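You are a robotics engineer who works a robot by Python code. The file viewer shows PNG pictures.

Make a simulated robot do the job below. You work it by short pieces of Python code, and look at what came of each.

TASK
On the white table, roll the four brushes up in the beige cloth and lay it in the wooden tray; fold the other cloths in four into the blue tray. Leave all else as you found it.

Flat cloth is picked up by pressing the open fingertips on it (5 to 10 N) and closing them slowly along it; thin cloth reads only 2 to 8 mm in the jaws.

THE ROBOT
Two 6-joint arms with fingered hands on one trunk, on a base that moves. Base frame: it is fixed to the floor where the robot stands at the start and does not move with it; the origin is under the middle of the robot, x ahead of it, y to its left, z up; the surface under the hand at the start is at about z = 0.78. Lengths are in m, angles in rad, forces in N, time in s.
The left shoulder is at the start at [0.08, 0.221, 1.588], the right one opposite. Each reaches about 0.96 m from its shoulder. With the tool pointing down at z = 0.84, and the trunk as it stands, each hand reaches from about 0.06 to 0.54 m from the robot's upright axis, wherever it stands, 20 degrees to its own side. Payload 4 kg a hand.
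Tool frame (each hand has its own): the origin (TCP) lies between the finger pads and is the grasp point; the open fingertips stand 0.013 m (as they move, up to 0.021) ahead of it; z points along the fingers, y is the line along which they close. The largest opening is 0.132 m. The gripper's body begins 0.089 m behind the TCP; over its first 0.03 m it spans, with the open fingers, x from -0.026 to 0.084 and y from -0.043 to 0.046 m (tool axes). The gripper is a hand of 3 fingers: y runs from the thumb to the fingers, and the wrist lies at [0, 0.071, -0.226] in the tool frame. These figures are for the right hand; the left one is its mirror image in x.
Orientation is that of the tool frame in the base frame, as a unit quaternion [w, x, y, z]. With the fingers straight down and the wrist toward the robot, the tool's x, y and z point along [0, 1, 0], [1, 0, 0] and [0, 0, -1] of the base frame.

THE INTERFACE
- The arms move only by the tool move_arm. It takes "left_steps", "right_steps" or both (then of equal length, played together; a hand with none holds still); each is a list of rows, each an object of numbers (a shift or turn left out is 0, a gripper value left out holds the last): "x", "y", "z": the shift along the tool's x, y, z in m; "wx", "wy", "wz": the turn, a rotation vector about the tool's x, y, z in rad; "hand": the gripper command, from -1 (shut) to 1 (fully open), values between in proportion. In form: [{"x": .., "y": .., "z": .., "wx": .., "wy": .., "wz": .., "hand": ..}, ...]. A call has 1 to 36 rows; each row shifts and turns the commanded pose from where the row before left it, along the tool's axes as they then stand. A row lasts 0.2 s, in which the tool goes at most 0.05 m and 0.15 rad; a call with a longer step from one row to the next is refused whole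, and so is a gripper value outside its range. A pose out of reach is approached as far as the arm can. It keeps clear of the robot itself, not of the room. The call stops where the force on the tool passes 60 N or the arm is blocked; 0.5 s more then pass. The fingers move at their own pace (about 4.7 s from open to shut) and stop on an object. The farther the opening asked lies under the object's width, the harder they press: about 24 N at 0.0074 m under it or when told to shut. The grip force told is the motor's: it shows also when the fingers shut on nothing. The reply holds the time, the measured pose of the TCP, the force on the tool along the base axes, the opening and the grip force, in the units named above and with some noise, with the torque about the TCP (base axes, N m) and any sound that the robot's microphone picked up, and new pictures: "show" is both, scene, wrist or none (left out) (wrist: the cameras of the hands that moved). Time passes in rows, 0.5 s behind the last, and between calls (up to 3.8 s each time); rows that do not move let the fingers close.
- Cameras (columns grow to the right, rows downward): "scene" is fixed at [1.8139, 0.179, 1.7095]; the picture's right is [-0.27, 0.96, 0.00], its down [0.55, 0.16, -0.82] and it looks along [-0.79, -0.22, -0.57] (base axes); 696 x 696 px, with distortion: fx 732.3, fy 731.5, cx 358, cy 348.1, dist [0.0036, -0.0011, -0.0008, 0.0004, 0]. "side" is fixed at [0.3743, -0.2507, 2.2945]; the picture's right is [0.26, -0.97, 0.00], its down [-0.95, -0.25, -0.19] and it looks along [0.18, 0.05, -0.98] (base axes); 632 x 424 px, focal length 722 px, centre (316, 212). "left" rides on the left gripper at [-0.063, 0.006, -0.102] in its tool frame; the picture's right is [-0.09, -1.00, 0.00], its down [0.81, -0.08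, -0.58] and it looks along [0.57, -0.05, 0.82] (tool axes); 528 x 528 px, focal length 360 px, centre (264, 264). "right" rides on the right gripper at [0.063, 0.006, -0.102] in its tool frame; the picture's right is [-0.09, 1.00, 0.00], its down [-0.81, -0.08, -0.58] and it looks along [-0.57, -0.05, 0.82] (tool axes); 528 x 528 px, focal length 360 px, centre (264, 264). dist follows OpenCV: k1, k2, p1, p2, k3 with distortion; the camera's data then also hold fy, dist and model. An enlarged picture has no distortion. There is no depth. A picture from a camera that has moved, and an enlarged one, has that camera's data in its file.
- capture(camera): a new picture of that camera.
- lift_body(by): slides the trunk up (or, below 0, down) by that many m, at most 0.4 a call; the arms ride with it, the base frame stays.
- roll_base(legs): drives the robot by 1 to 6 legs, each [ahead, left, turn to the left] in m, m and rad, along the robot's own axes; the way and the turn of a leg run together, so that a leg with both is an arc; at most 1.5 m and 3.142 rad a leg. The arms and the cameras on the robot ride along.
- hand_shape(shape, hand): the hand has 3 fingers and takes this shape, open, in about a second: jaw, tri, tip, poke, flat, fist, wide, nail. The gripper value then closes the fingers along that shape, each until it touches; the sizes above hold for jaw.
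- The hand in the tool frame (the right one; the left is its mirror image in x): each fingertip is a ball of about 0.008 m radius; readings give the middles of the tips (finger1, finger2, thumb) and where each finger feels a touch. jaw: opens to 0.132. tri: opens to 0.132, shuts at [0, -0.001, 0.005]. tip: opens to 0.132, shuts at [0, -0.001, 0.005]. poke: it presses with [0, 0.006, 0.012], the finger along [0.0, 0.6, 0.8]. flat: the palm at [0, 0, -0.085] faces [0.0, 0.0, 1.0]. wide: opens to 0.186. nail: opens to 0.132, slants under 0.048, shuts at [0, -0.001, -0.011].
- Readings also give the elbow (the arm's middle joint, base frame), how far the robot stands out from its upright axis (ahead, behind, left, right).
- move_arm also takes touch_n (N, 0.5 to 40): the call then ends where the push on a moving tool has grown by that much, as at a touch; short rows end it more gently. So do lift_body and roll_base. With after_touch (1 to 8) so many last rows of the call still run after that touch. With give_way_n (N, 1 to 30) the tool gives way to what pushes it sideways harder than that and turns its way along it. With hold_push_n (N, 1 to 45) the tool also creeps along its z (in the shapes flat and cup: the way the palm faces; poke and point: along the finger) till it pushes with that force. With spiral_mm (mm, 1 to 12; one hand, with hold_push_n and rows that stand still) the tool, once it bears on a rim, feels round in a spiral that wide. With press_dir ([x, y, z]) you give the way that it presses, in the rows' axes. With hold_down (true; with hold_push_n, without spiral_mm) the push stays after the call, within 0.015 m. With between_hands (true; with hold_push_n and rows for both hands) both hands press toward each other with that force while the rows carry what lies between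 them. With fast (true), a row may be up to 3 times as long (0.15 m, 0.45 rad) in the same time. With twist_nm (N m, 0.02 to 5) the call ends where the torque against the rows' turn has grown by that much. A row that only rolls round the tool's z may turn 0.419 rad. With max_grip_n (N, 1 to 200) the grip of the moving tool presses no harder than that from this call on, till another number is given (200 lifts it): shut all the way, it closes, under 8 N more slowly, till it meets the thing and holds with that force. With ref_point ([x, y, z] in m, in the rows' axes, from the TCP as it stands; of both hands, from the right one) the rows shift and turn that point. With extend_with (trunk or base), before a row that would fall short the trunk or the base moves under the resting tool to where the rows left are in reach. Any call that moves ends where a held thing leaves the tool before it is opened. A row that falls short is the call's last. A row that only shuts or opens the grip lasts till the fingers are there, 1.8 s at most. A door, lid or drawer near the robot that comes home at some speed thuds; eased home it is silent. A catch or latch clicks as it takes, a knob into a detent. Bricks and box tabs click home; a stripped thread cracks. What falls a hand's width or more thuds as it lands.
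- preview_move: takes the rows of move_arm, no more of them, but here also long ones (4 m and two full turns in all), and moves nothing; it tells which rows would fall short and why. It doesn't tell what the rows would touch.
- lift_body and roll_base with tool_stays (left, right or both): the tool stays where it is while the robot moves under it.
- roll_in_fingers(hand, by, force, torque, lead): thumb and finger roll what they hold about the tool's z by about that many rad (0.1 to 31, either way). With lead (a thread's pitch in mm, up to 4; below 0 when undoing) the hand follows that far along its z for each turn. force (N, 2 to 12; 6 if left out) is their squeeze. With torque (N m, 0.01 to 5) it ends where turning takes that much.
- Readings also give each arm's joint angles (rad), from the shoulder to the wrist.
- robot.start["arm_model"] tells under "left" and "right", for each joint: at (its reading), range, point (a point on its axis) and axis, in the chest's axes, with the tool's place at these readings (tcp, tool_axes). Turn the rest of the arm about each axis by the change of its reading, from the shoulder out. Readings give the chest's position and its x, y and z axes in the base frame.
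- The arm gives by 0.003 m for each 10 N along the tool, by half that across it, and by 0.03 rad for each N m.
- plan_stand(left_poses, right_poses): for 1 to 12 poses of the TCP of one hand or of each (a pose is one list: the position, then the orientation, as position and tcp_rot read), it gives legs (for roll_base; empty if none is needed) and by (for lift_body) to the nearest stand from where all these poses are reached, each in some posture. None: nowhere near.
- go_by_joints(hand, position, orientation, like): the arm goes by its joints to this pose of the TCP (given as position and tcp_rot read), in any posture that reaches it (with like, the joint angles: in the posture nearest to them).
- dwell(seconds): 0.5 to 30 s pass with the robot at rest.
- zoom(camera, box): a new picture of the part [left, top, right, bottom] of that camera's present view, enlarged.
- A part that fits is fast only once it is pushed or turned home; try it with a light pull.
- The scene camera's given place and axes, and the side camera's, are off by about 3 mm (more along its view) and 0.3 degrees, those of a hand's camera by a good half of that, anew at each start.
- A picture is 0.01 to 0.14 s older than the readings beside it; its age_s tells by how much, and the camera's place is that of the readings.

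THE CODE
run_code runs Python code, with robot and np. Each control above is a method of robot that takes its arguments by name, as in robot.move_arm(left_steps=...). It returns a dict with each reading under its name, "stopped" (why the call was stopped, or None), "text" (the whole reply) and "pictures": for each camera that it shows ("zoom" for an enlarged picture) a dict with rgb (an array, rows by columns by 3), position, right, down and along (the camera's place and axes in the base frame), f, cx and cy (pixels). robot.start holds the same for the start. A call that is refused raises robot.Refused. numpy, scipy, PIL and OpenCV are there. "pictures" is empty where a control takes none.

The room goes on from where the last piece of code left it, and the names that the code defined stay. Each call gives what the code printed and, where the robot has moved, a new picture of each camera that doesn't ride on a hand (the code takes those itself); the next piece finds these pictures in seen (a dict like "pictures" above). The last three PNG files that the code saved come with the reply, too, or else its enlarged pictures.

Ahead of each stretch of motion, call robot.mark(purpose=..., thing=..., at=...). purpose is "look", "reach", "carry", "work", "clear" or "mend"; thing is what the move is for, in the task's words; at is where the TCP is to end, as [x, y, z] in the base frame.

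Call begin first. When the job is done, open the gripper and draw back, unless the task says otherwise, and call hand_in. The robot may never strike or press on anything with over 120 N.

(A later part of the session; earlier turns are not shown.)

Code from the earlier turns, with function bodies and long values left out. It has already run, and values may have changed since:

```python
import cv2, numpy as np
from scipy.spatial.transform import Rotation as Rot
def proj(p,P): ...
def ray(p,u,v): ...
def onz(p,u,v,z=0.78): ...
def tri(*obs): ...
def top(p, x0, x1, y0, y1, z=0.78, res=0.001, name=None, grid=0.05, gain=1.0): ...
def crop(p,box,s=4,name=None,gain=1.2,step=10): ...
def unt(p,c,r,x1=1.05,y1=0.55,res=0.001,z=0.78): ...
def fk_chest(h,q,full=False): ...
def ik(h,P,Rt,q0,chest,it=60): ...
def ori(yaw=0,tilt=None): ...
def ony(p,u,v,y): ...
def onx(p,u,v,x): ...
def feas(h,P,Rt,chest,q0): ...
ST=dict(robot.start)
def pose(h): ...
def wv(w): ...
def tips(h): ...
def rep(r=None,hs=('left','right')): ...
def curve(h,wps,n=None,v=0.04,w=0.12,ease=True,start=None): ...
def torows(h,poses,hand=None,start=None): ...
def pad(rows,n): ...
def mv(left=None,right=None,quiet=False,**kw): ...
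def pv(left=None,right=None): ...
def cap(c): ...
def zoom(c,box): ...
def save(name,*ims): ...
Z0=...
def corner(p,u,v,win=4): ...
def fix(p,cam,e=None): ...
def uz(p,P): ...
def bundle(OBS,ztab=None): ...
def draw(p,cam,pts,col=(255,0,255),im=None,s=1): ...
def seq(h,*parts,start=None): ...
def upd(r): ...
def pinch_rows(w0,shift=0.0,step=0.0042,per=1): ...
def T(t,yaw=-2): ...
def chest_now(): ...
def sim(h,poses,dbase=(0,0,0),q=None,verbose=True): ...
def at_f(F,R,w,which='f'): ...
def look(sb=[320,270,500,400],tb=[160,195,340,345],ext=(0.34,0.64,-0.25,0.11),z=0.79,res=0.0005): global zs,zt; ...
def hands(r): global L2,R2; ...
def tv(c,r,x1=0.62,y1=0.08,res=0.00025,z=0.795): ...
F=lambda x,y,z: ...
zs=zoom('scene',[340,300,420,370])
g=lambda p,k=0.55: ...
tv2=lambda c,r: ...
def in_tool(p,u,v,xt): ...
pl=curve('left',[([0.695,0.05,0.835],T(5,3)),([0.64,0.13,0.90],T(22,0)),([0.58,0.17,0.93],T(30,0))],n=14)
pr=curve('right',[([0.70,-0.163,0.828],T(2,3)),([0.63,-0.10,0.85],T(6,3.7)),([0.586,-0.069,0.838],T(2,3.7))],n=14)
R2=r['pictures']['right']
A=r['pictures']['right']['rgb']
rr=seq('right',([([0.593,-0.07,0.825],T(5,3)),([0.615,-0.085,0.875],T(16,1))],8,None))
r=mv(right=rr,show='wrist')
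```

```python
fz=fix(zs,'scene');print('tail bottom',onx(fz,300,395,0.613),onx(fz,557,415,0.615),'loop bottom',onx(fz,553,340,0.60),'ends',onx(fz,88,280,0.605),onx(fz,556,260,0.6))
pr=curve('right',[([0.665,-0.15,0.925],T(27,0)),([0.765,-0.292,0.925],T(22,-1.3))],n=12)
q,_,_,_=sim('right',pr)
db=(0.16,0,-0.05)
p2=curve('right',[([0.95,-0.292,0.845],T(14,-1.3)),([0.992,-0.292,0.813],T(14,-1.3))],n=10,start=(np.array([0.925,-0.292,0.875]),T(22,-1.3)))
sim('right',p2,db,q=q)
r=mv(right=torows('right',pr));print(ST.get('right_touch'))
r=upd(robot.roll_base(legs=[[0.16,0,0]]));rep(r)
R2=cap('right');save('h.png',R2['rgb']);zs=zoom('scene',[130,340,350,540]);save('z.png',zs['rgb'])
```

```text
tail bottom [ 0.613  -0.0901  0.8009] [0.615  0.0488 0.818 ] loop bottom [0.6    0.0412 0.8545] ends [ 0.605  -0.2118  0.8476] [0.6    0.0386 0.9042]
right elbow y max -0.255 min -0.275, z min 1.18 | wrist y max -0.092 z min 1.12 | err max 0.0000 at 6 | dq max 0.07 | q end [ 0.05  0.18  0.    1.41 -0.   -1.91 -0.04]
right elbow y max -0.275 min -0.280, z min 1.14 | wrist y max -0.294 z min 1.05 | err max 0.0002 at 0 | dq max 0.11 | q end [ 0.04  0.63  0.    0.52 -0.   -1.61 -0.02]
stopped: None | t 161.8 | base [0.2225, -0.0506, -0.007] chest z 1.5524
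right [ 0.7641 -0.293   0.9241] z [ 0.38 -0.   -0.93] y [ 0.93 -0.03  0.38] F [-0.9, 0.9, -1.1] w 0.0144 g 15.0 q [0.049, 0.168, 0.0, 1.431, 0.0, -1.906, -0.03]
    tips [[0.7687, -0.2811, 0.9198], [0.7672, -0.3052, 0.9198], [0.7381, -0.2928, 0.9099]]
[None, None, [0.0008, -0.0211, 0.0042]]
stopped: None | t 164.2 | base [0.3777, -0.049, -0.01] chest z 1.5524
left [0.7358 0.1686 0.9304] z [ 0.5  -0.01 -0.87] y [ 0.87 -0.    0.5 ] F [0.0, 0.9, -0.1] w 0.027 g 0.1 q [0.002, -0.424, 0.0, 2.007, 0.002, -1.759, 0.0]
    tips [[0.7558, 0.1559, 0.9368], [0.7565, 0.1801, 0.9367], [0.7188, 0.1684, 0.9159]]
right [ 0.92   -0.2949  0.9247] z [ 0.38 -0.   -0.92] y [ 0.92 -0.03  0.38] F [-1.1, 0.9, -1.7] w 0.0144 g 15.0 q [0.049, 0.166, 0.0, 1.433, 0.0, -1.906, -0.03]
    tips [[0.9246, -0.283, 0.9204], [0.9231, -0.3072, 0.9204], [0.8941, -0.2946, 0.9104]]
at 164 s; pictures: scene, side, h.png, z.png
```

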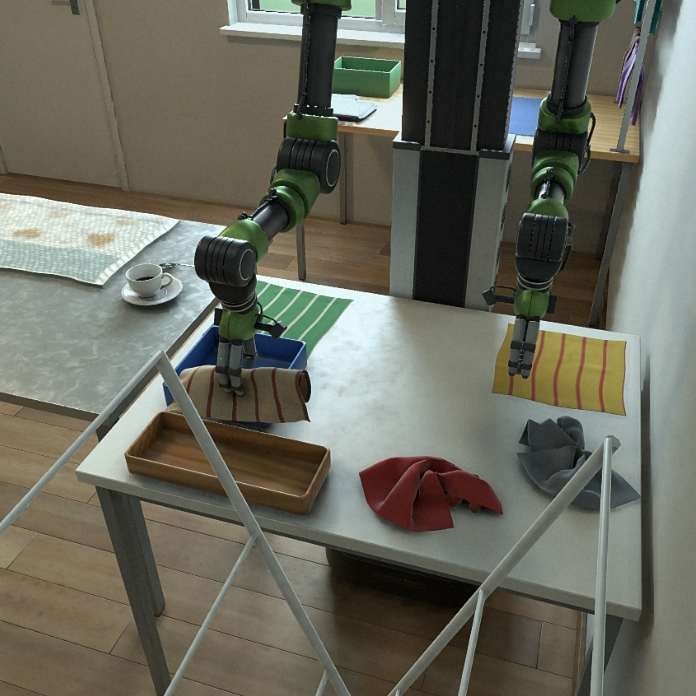

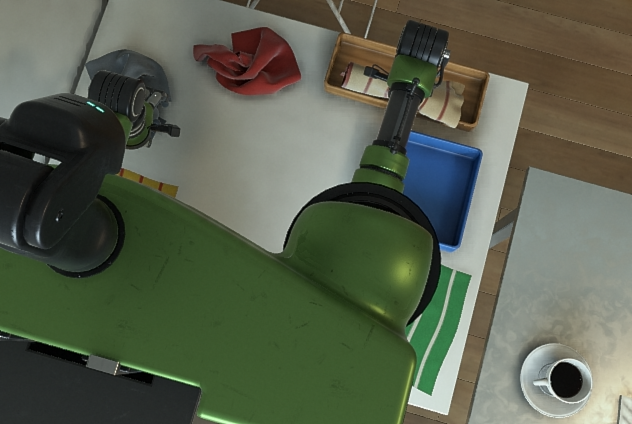

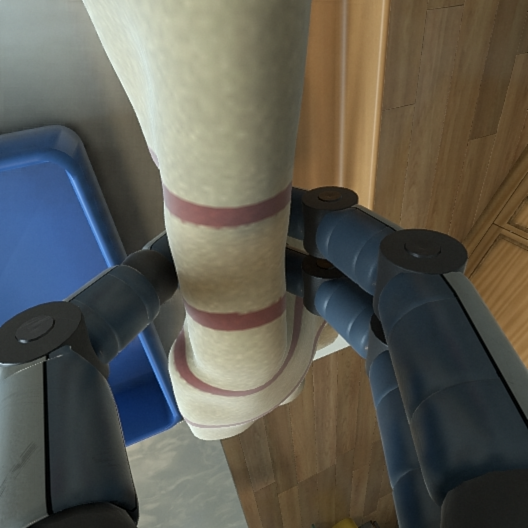

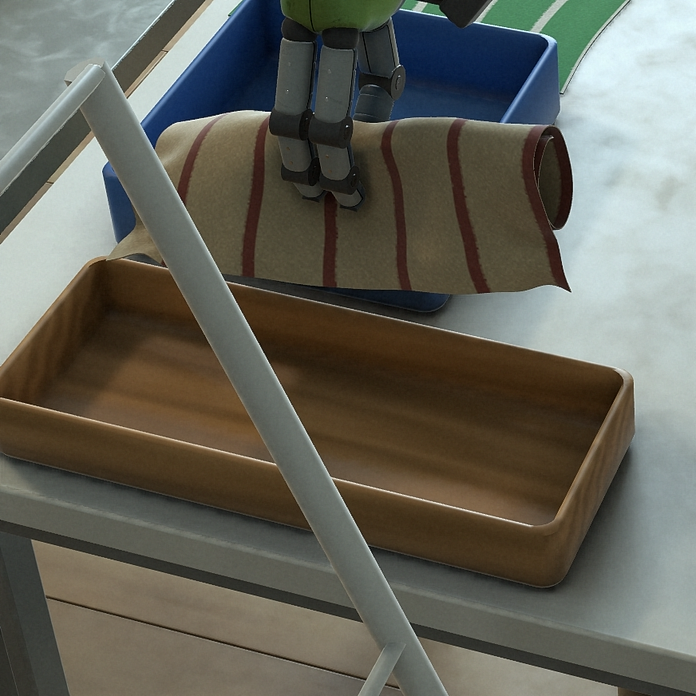

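```python
za=zoom('scene',[275,360,335,430]);zb=zoom('side',[330,50,480,140])
save('z.png',crop(dict(rgb=g(za,0.6)),[0,0,696,696],1,gain=1,step=40),crop(zb,[0,0,632,424],1.3,gain=1.2,step=40))
fz=fix(zs,'scene')
for x in (0.915,0.925): print(x,'tail mid',onx(fz,330,288,x),'tail left',onx(fz,571,292,x),'tail right',onx(fz,106,259,x+0.02))
```

```text
0.915 tail mid [ 0.915  -0.3106  0.8369] tail left [ 0.915  -0.1641  0.8697] tail right [ 0.935  -0.4405  0.8441]
0.925 tail mid [ 0.925  -0.3052  0.8466] tail left [ 0.925  -0.1603  0.879 ] tail right [ 0.945  -0.4335  0.8539]
at 164 s; pictures: z.png
```

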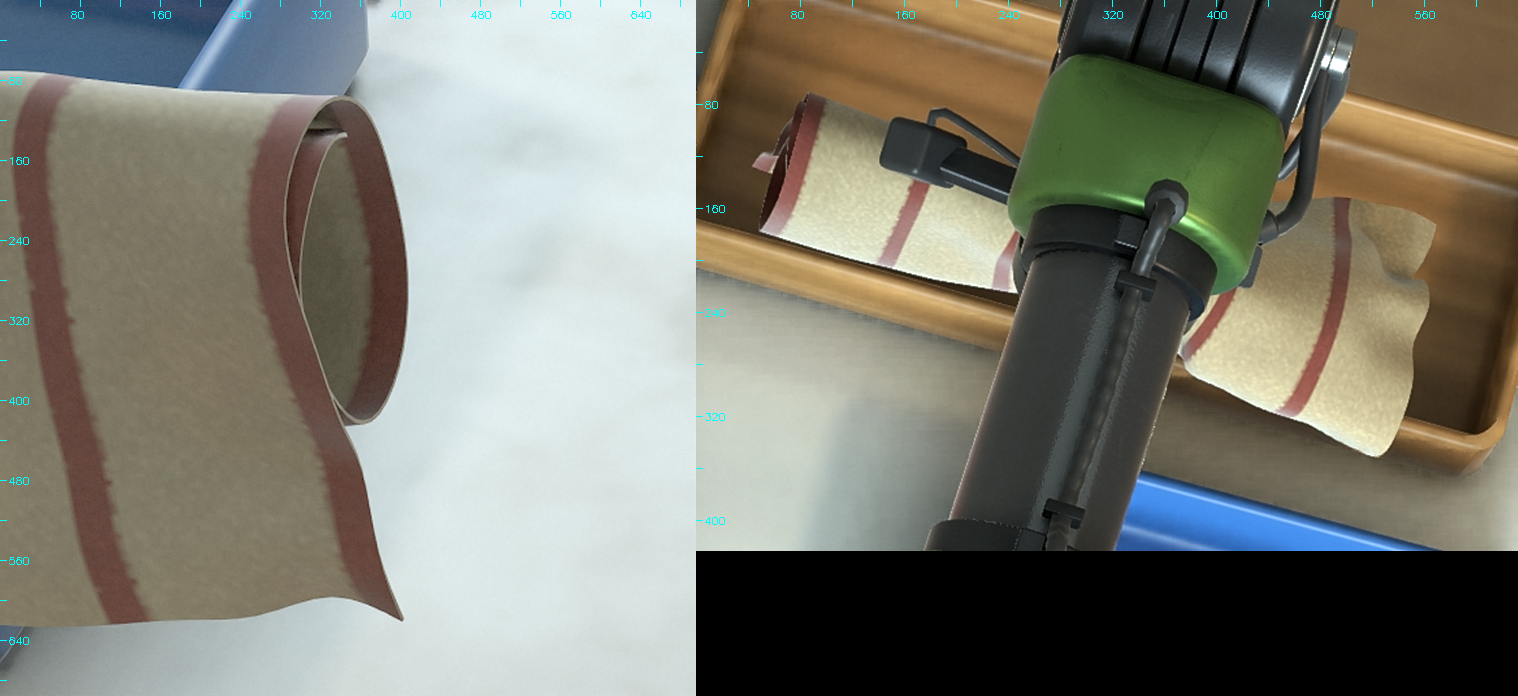

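```python
r=upd(robot.lift_body(by=-0.05));rep(r,['right'])
def TX(t,yaw,rx): return Rot.from_euler('x',rx,degrees=True).as_matrix()@T(t,yaw)
pr=curve('right',[([0.95,-0.297,0.873],TX(20,-1.3,-3)),([0.971,-0.297,0.857],TX(19,-1.3,-5)),([1.002,-0.298,0.836],TX(19,-1.3,-5))],n=12)
sim('right',pr)
r=mv(right=torows('right',pr),show='wrist');hands(r);print(ST.get('right_touch'))
zs=zoom('scene',[115,370,345,540]);zb=zoom('side',[315,15,505,145]);save('z.png',g(zs,0.8),zb['rgb'])
```

```text
stopped: None | t 165.3 | base [0.3777, -0.049, -0.01] chest z 1.502
right [ 0.9213 -0.2948  0.8752] z [ 0.38 -0.   -0.92] y [ 0.92 -0.03  0.38] F [-0.9, 1.0, -0.6] w 0.0144 g 15.0 q [0.049, 0.166, 0.0, 1.436, 0.0, -1.909, -0.03]
    tips [[0.9259, -0.2829, 0.8709], [0.9244, -0.3071, 0.8709], [0.8954, -0.2945, 0.8609]]
right elbow y max -0.273 min -0.277, z min 1.14 | wrist y max -0.278 z min 1.07 | err max 0.0002 at 11 | dq max 0.07 | q end [ 0.01  0.52  0.    0.79 -0.07 -1.68  0.03]
stopped: None | t 168.5 | base [0.3776, -0.049, -0.01] chest z 1.5024
right [ 1.0008 -0.298   0.8349] z [ 0.32 -0.08 -0.94] y [0.95 0.   0.33] F [-0.9, 1.2, -1.2] w 0.0144 g 14.9 q [0.009, 0.499, 0.0, 0.826, -0.072, -1.689, 0.024]
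    tips [[1.0051, -0.2865, 0.8293], [1.0037, -0.3106, 0.8315], [0.9741, -0.299, 0.8223]]
[None, None, [0.0005, -0.0214, 0.004]]
at 170 s; pictures: scene, side, h.png, z.png
```

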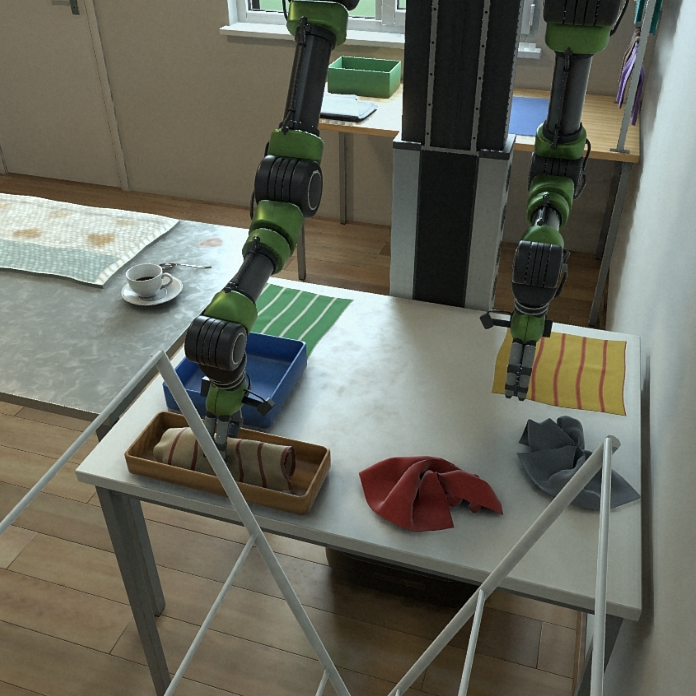

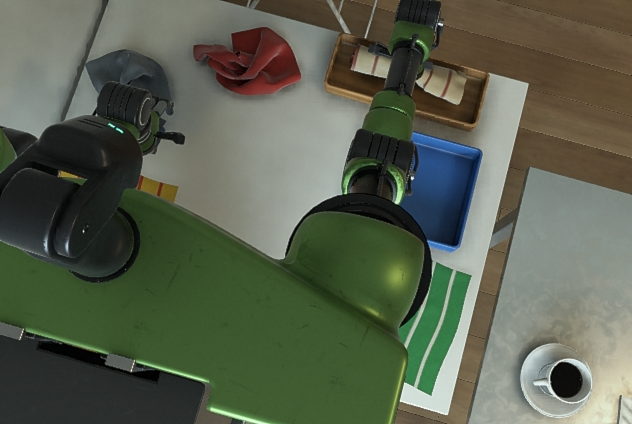

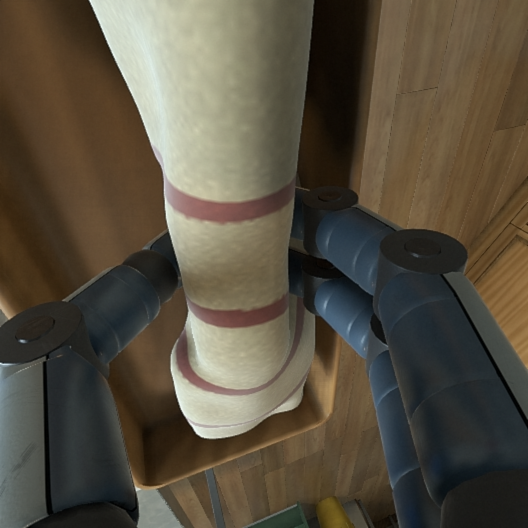

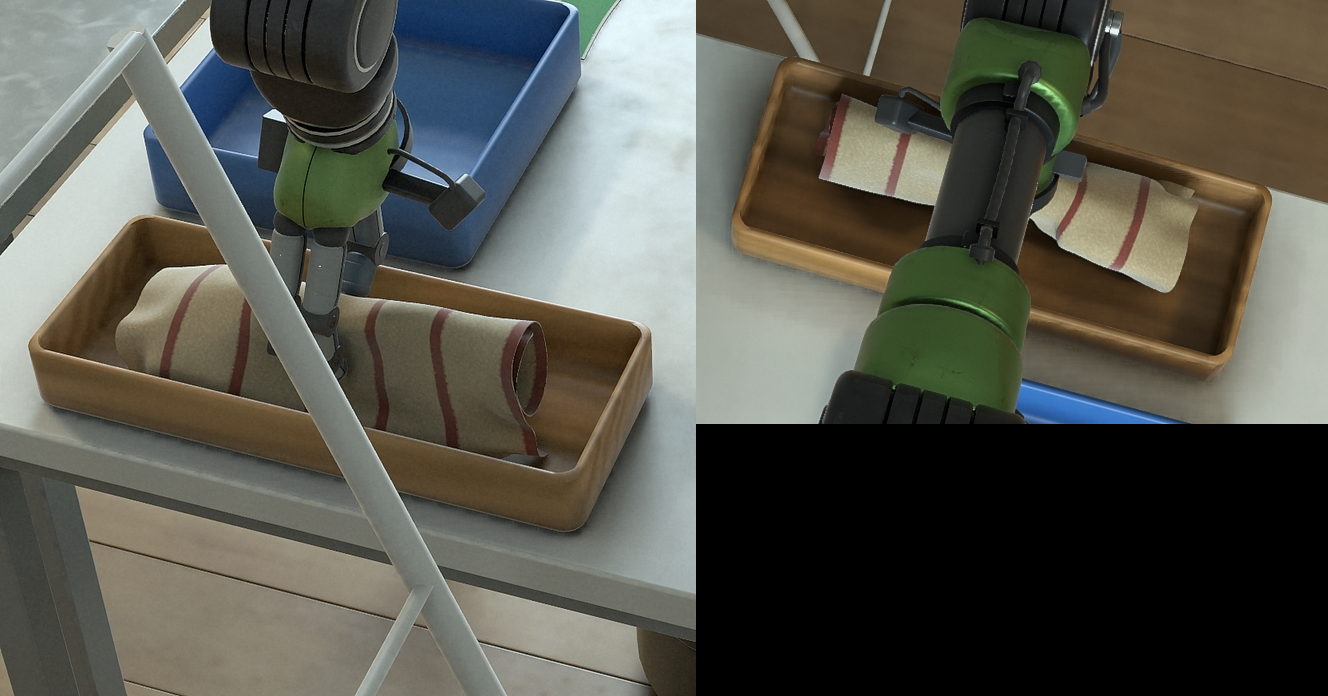

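```python
za=zoom('scene',[255,435,315,500]);zb=zoom('side',[340,30,400,85]);zc=zoom('side',[420,55,485,115])
save('z.png',crop(dict(rgb=g(za,0.55)),[0,0,696,696],1,gain=1,step=40));save('z2.png',crop(zb,[0,0,632,424],1,gain=1.2,step=40),crop(zc,[0,0,632,424],1,gain=1.2,step=40))
```

```text
at 171 s; pictures: z.png, z2.png
```

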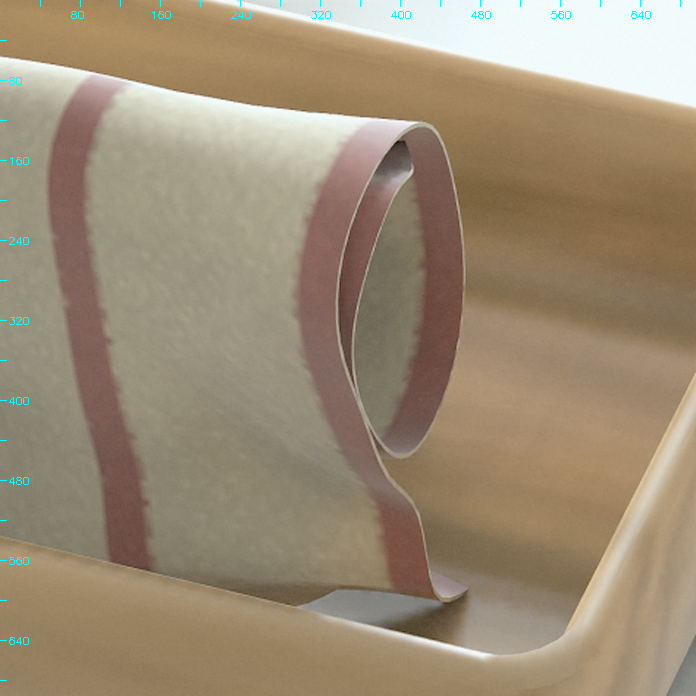

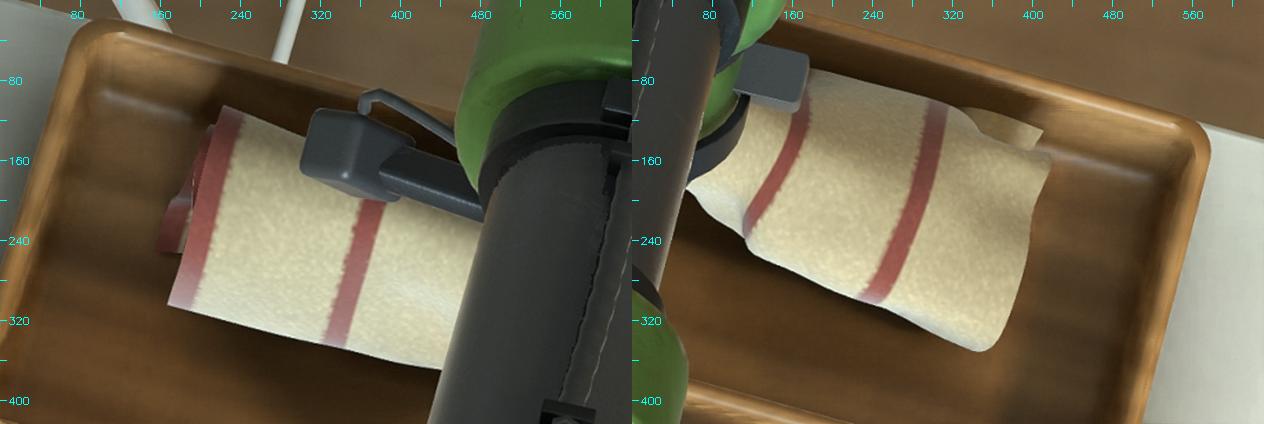

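```python
pr=curve('right',[([1.009,-0.298,0.827],TX(19,-1.3,-6)),([1.009,-0.298,0.818],TX(19,-1.3,-6)),([1.003,-0.298,0.808],TX(19,-1.3,-6))],n=10,ease=False)
r=mv(right=torows('right',pr),touch_n=3,show='wrist');hands(r);print(ST.get('right_touch'))
za=zoom('scene',[255,435,315,500]);zb=zoom('side',[315,15,505,145]);save('z.png',g(za,0.55),zb['rgb'])
```

```text
stopped: stopped in row 10 (right hand): the force on the tool changed by as much as was asked; the commanded pose now lies on the row's line, as far along as the tool got | t 173.9 | base [0.3777, -0.049, -0.01] chest z 1.5024
right [ 1.005  -0.2982  0.8099] z [ 0.33 -0.1  -0.94] y [0.95 0.01 0.33] F [-0.6, 0.1, 1.0] w 0.0141 g 14.8 q [0.002, 0.576, 0.0, 0.616, -0.084, -1.555, 0.047]
    tips [[1.0071, -0.2873, 0.8042], [1.0079, -0.3108, 0.8067], [0.9783, -0.2994, 0.7973]]
[None, None, [0.0012, -0.0202, 0.003]]
at 174 s; pictures: scene, side, h.png, z.png
```

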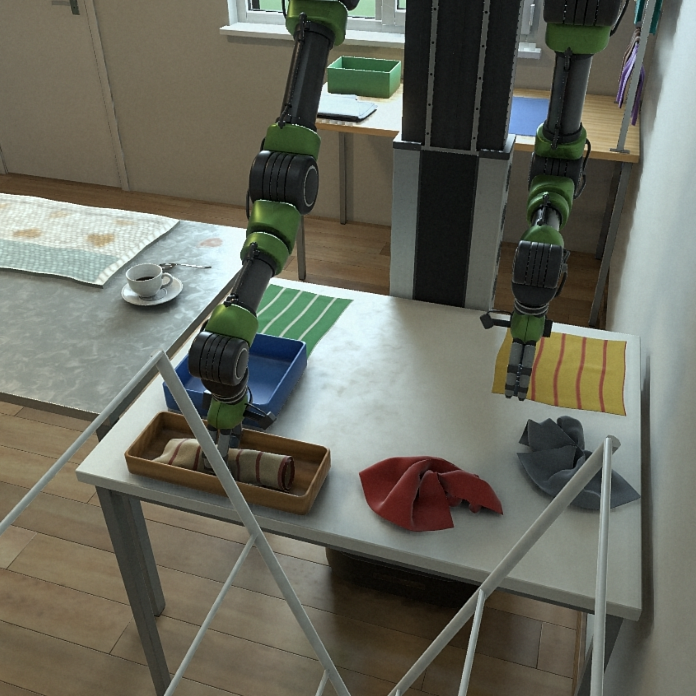

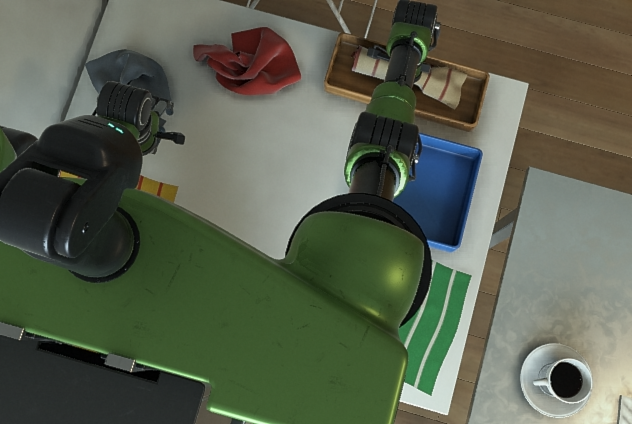

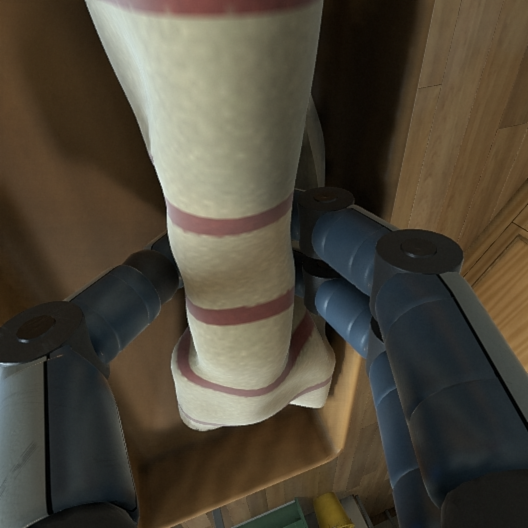

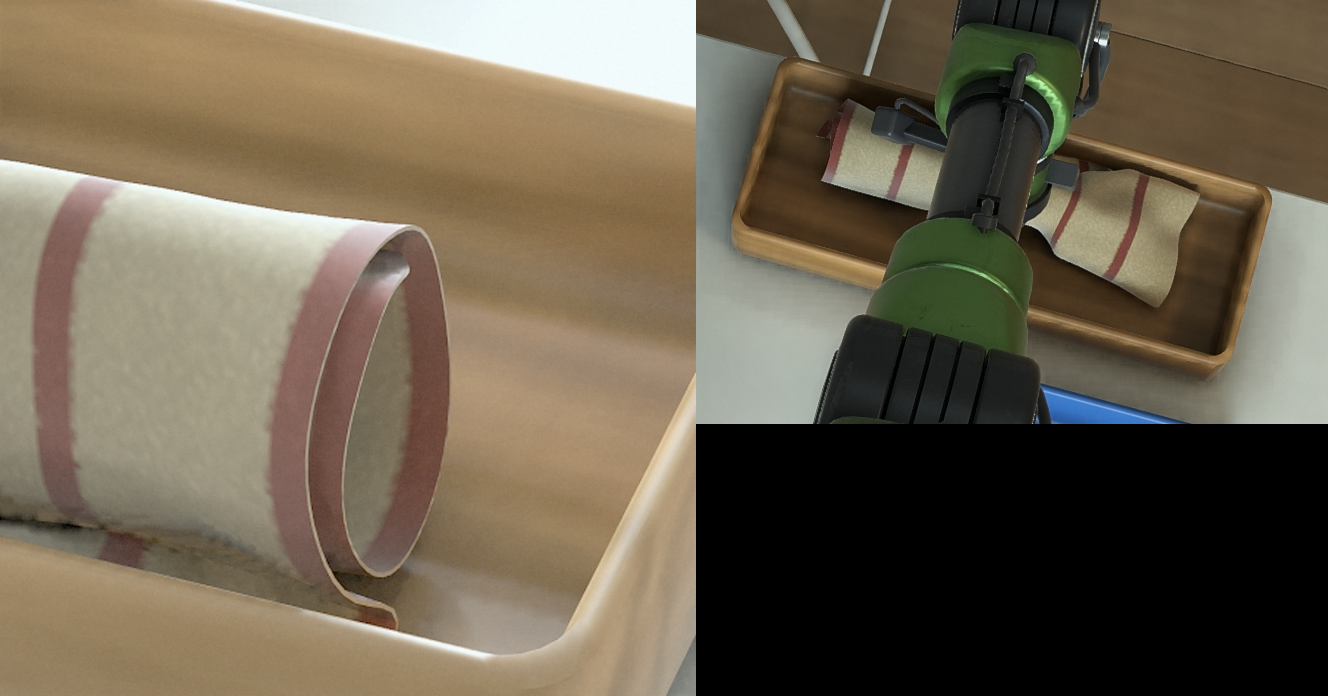

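```python
robot.mark(purpose='mend',thing='the rolled beige cloth',at=[1.011,-0.298,0.812])
Rw=TX(22,2,-8)
pr=curve('right',[([1.0,-0.298,0.85],TX(20,0,-7)),([0.98,-0.298,0.868],Rw),([0.963,-0.298,0.862],Rw),([0.966,-0.298,0.847],Rw)],n=12)
p2=curve('right',[([0.99,-0.298,0.835],TX(22,1,-8)),([1.012,-0.298,0.814],TX(22,-1.3,-8))],n=12,start=pr[-1],ease=False)
sim('right',pr+p2)
r=mv(right=torows('right',pr+p2),show='wrist');hands(r);print(ST.get('right_touch'))
za=zoom('scene',[255,435,315,500]);zb=zoom('side',[315,15,505,145]);save('z.png',g(za,0.55),zb['rgb'])
```

```text
right elbow y max -0.268 min -0.273, z min 1.16 | wrist y max -0.263 z min 1.05 | err max 0.0002 at 19 | dq max 0.10 | q end [-0.02  0.56  0.    0.64 -0.12 -1.52  0.07]
stopped: None | t 179.5 | base [0.3776, -0.049, -0.01] chest z 1.5024
right [ 1.0118 -0.2975  0.8135] z [ 0.38 -0.13 -0.92] y [0.93 0.03 0.37] F [-1.8, 0.6, 0.1] w 0.0122 g 14.8 q [-0.019, 0.539, 0.0, 0.684, -0.12, -1.538, 0.075]
    tips [[1.0118, -0.2855, 0.8074], [1.0145, -0.3095, 0.8093], [0.9879, -0.2982, 0.8001]]
[None, None, [0.0012, -0.0192, 0.0039]]
at 180 s; pictures: scene, side, h.png, z.png
```

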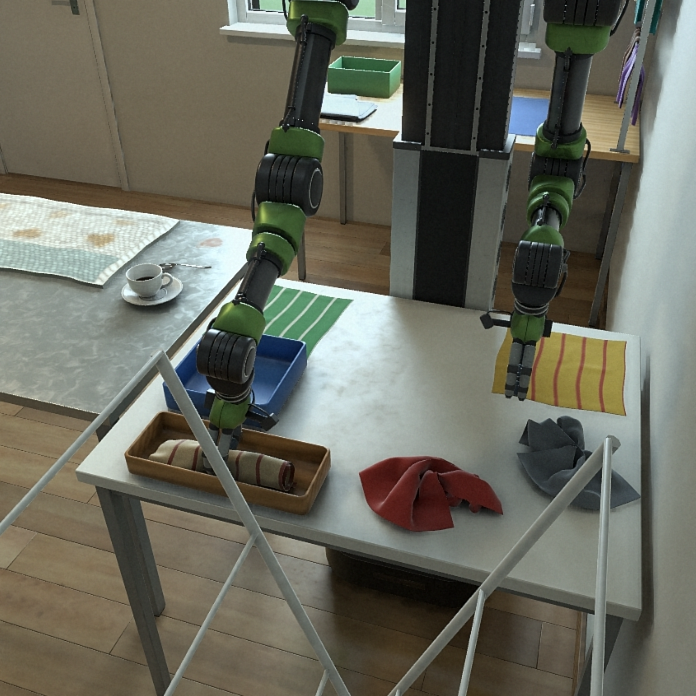

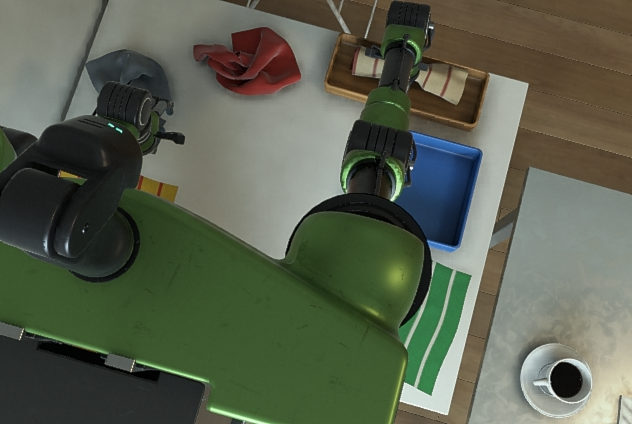

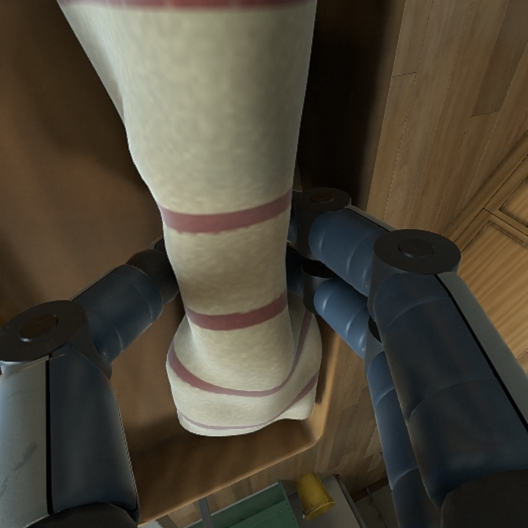

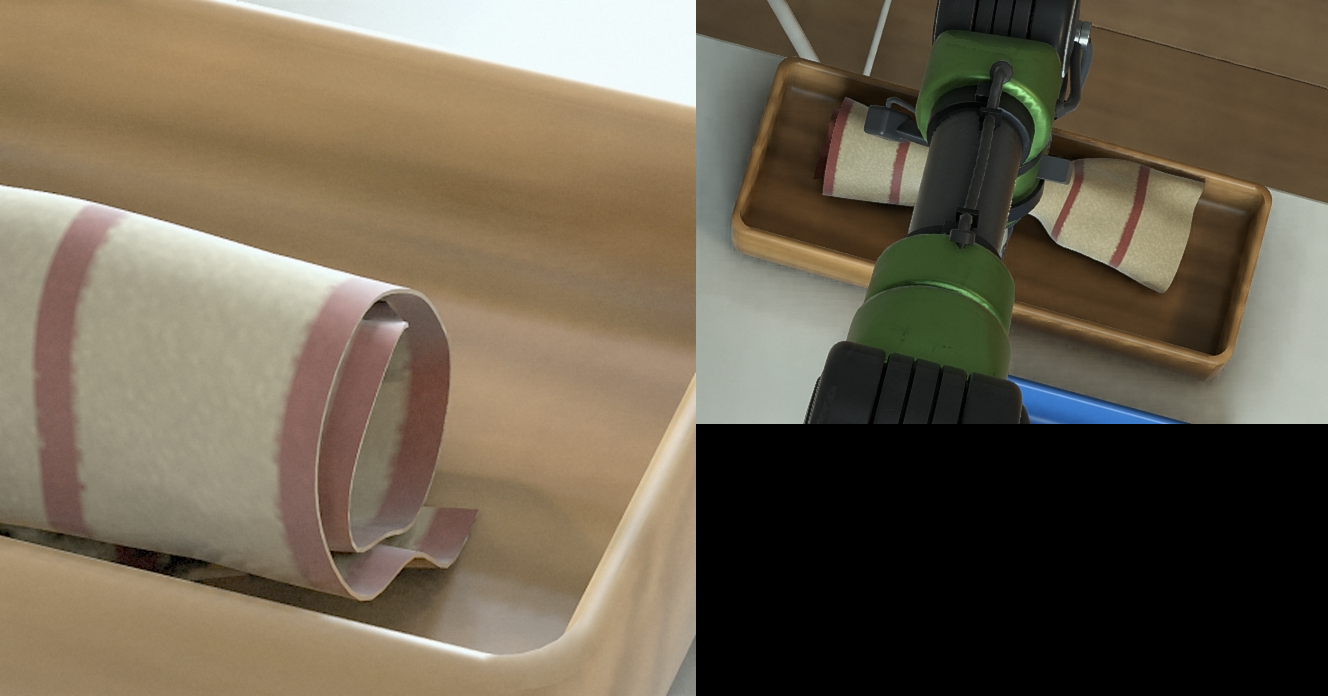

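```python
robot.mark(purpose='clear',thing='the rolled beige cloth',at=[0.96,-0.29,0.89])
pr=curve('right',[([0.990,-0.2975,0.8145],TX(17,-1.3,-6))],n=8,ease=False)
ws=[wv(w) for w in np.linspace(0.018,0.052,8)]
r=mv(right=torows('right',pr,ws)+[dict(x=0.0)]*2,show='wrist');hands(r);print(ST.get('right_touch'))
za=zoom('scene',[255,435,315,500]);zb=zoom('side',[315,15,505,145]);save('z.png',g(za,0.55),zb['rgb'])
```

```text
stopped: None | t 181.8 | base [0.3777, -0.049, -0.01] chest z 1.5024
right [ 0.9902 -0.2983  0.8144] z [ 0.29 -0.1  -0.95] y [0.96 0.01 0.29] F [0.0, 1.1, 0.4] w 0.0511 g 0.1 q [-0.002, 0.529, 0.0, 0.712, -0.089, -1.641, 0.045]
    tips [[1.024, -0.2868, 0.8184], [1.0237, -0.3107, 0.8208], [0.9587, -0.2995, 0.8002]]
[None, None, [0.0015, -0.0591, -0.03]]
at 182 s; pictures: scene, side, h.png, z.png
```

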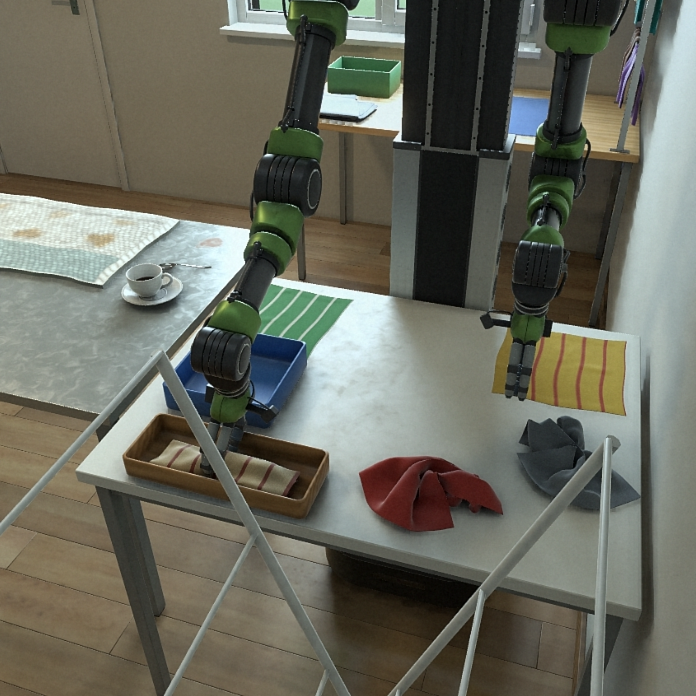

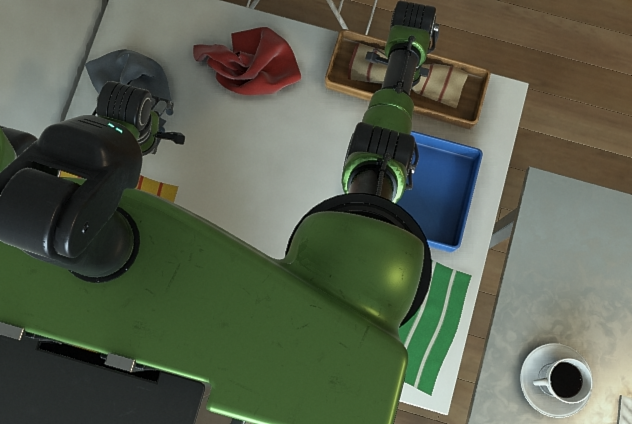

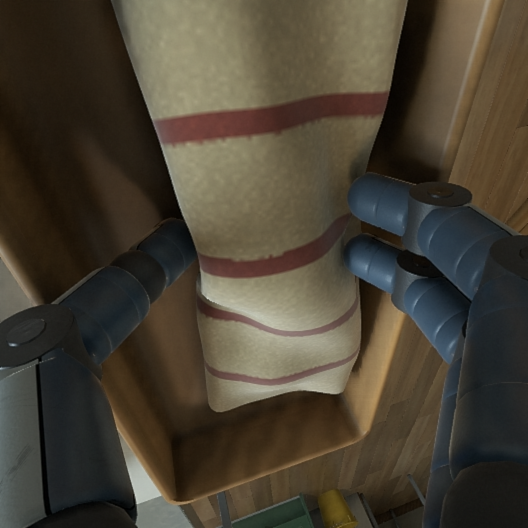

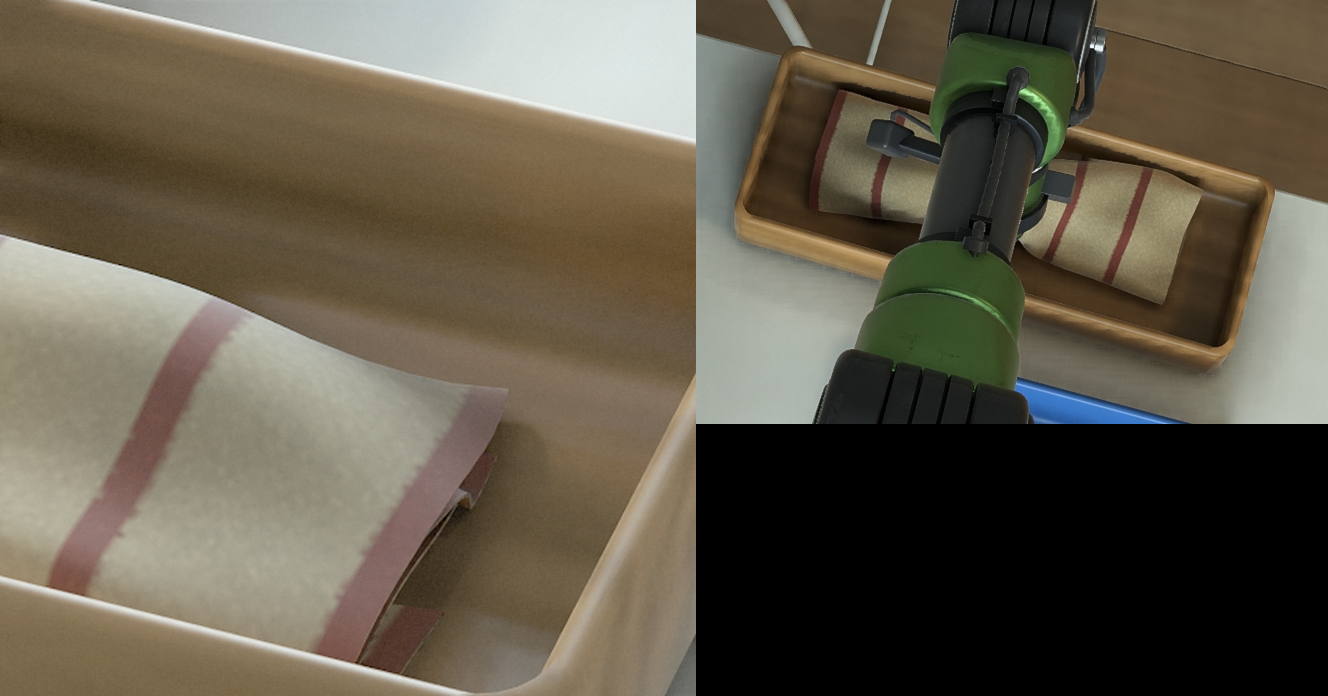

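```python
pr=curve('right',[([0.992,-0.298,0.84],TX(17,-1.3,-4)),([0.985,-0.27,0.885],TX(18,0,0)),([0.95,-0.11,0.90],T(22,0))],n=12)
sim('right',pr)
r=mv(right=torows('right',pr,wv(0.049)),show='wrist');hands(r)
za=zoom('scene',[115,385,345,535]);zb=zoom('side',[315,15,505,145]);save('z.png',g(za,0.7),top(fix(zb,'side'),0.89,1.07,-0.49,-0.10,z=0.80,res=0.0005,gain=1.3,grid=0.02))
zc=zoom('scene',[262,445,312,505]);save('z2.png',g(zc,0.5))
```

```text
right elbow y max -0.220 min -0.276, z min 1.16 | wrist y max -0.110 z min 1.06 | err max 0.0000 at 2 | dq max 0.13 | q end [-0.33  0.33  0.    1.27  0.11 -1.91  0.35]
stopped: None | t 184.7 | base [0.3777, -0.049, -0.01] chest z 1.5024
right [ 0.9505 -0.1095  0.9015] z [ 0.37 -0.   -0.93] y [ 0.93 -0.01  0.37] F [-0.9, 0.5, -0.3] w 0.0488 g 0.1 q [-0.333, 0.326, 0.0, 1.293, 0.112, -1.915, 0.354]
    tips [[0.9829, -0.0973, 0.9092], [0.9828, -0.1216, 0.9097], [0.9203, -0.1096, 0.8846]]
at 185 s; pictures: scene, side, h.png, z.png, z2.png
```

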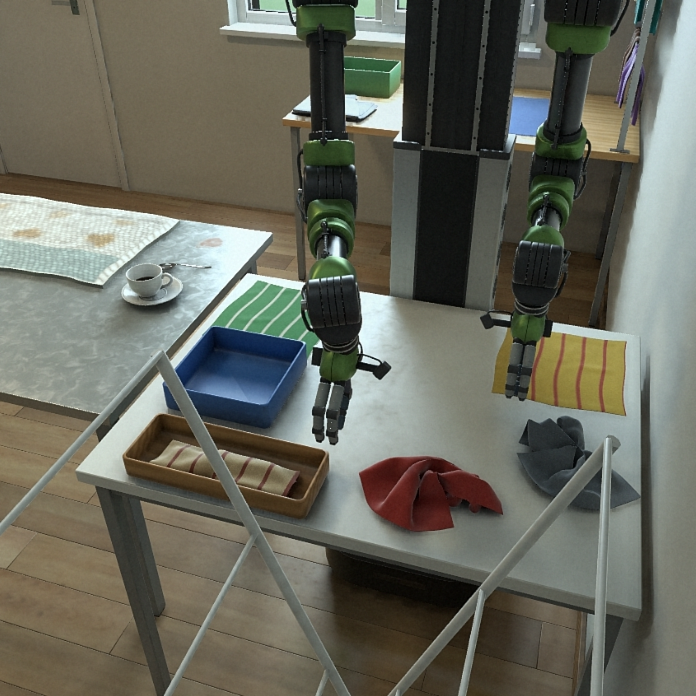

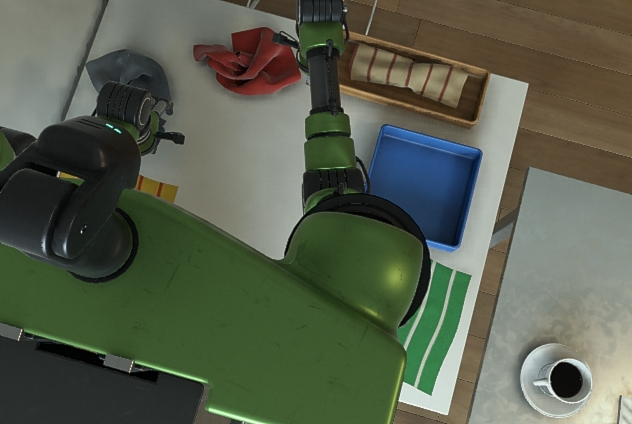

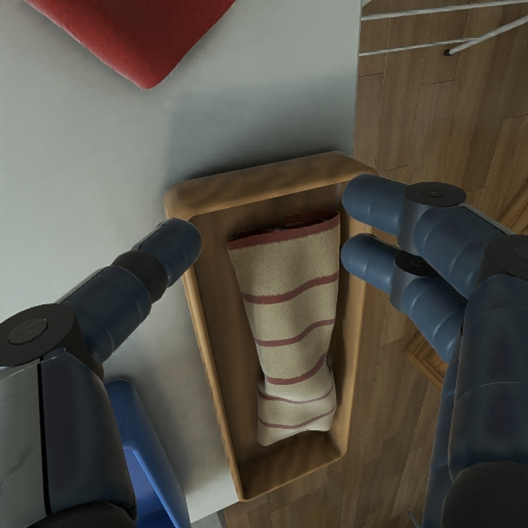

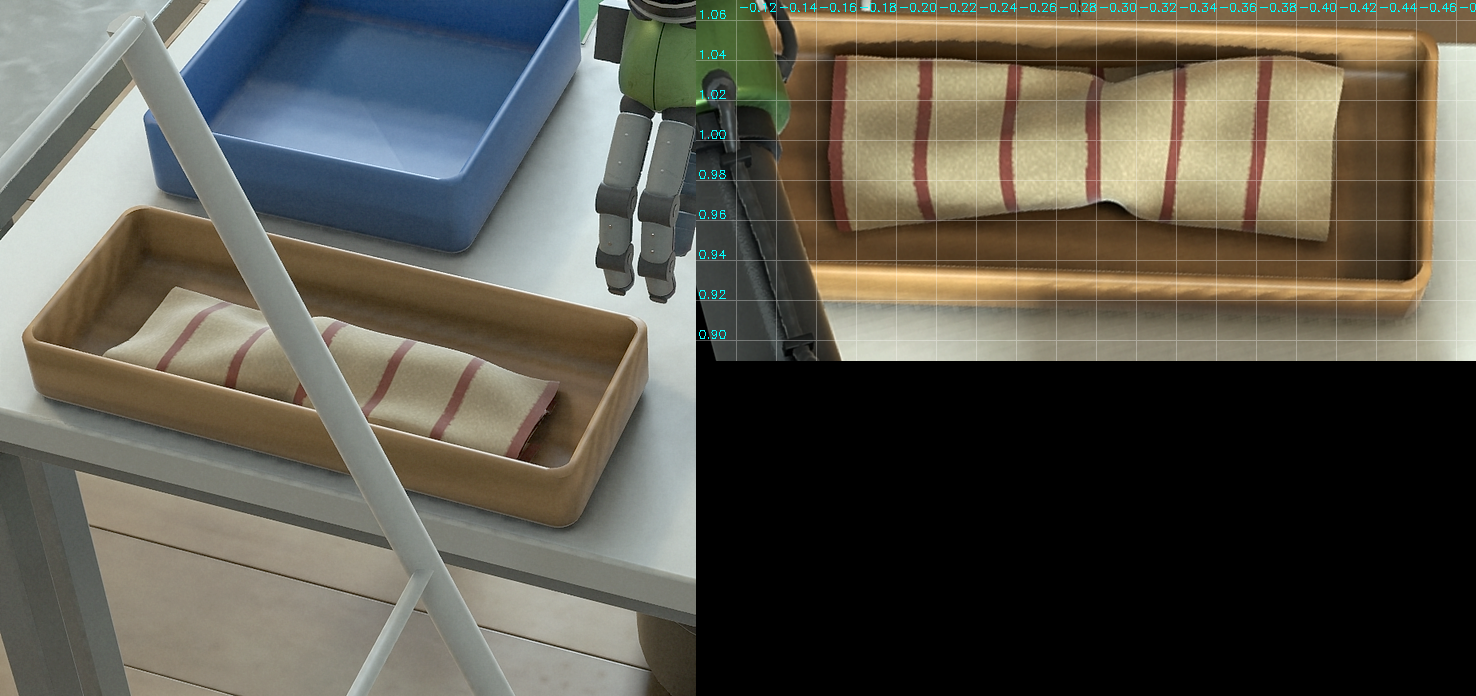

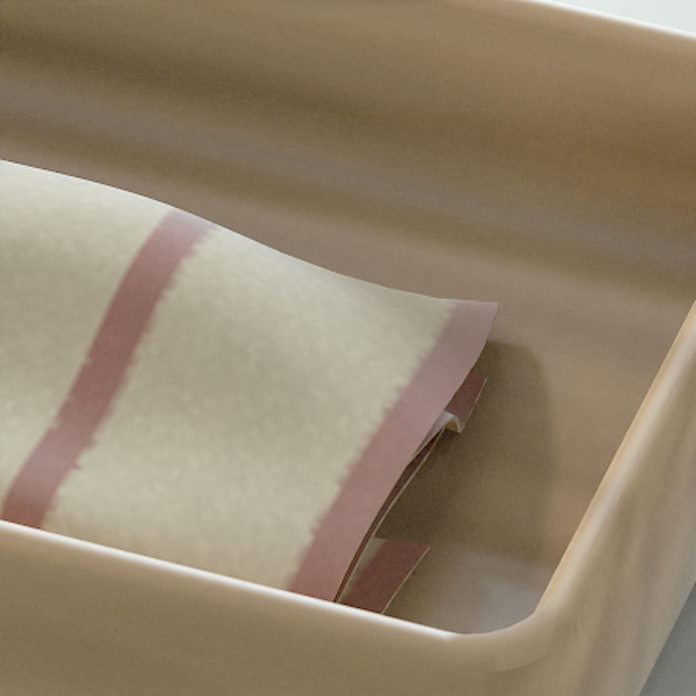

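```python
za=zoom('right',[215,180,355,290]);zb=zoom('right',[235,340,355,460])
save('z.png',g(za,0.5),g(zb,0.6))
fz=fix(zc,'scene');fa=fix(za,'right')
for n,u,v in [('outer near corner',498,303),('inner corner',486,378),('tail corner',429,547)]:
    print(n,[onz(fz,u,v,z) for z in (0.787,0.795,0.805)])
```

```text
outer near corner [array([ 0.9543, -0.1732,  0.787 ]), array([ 0.9618, -0.1702,  0.795 ]), array([ 0.9711, -0.1664,  0.805 ])]
inner corner [array([ 0.9697, -0.1696,  0.787 ]), array([ 0.977 , -0.1666,  0.795 ]), array([ 0.9862, -0.1628,  0.805 ])]
tail corner [array([ 1.0044, -0.166 ,  0.787 ]), array([ 1.0115, -0.163 ,  0.795 ]), array([ 1.0203, -0.1592,  0.805 ])]
at 185 s; pictures: z.png
```

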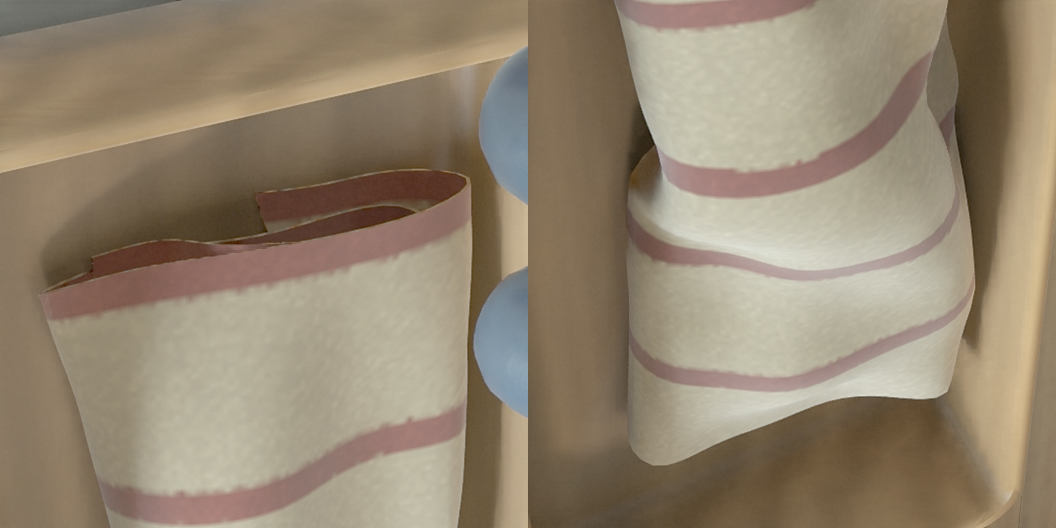

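```python
rs=fix(Z0['red_sd'],'side');rc=fix(Z0['red_sc'],'scene')
print('c2',tri((rs,228,88),(rc,452,512)));print('c3',tri((rs,556,305),(rc,38,273)),tri((rs,556,305),(rc,38,273),(fix(R2,'right'),147,88)))
print('far edge pt',tri((rs,386,56),(rc,276,527)))
print('peak',tri((rs,268,175),(rc,382,271)))
top(rs,0.84,1.06,-0.10,0.21,z=0.785,res=0.0003,grid=0.02,gain=1.5,name='t.png')
top(fix(R2,'right'),0.86,1.04,-0.10,0.0,z=0.785,res=0.0003,grid=0.02,gain=1.4,name='t2.png');
```

```text
c2 (array([0.999 , 0.1091, 0.7797]), [0.00029140700749563707, 0.00029140700749553505])
c3 (array([ 0.9308, -0.0717,  0.7886]), [0.000565014752526198, 0.000565014752526138]) (array([ 0.9318, -0.0721,  0.7892]), [0.0015773254066631444, 0.00018594490729500554, 0.0017071525660384134])
far edge pt (array([1.0307, 0.044 , 0.7855]), [0.004073128163294753, 0.0040731281632947775])
peak (array([0.9394, 0.0667, 0.8366]), [0.00020222249530875606, 0.00020222249530887112])
at 185 s; pictures: t.png, t2.png
```

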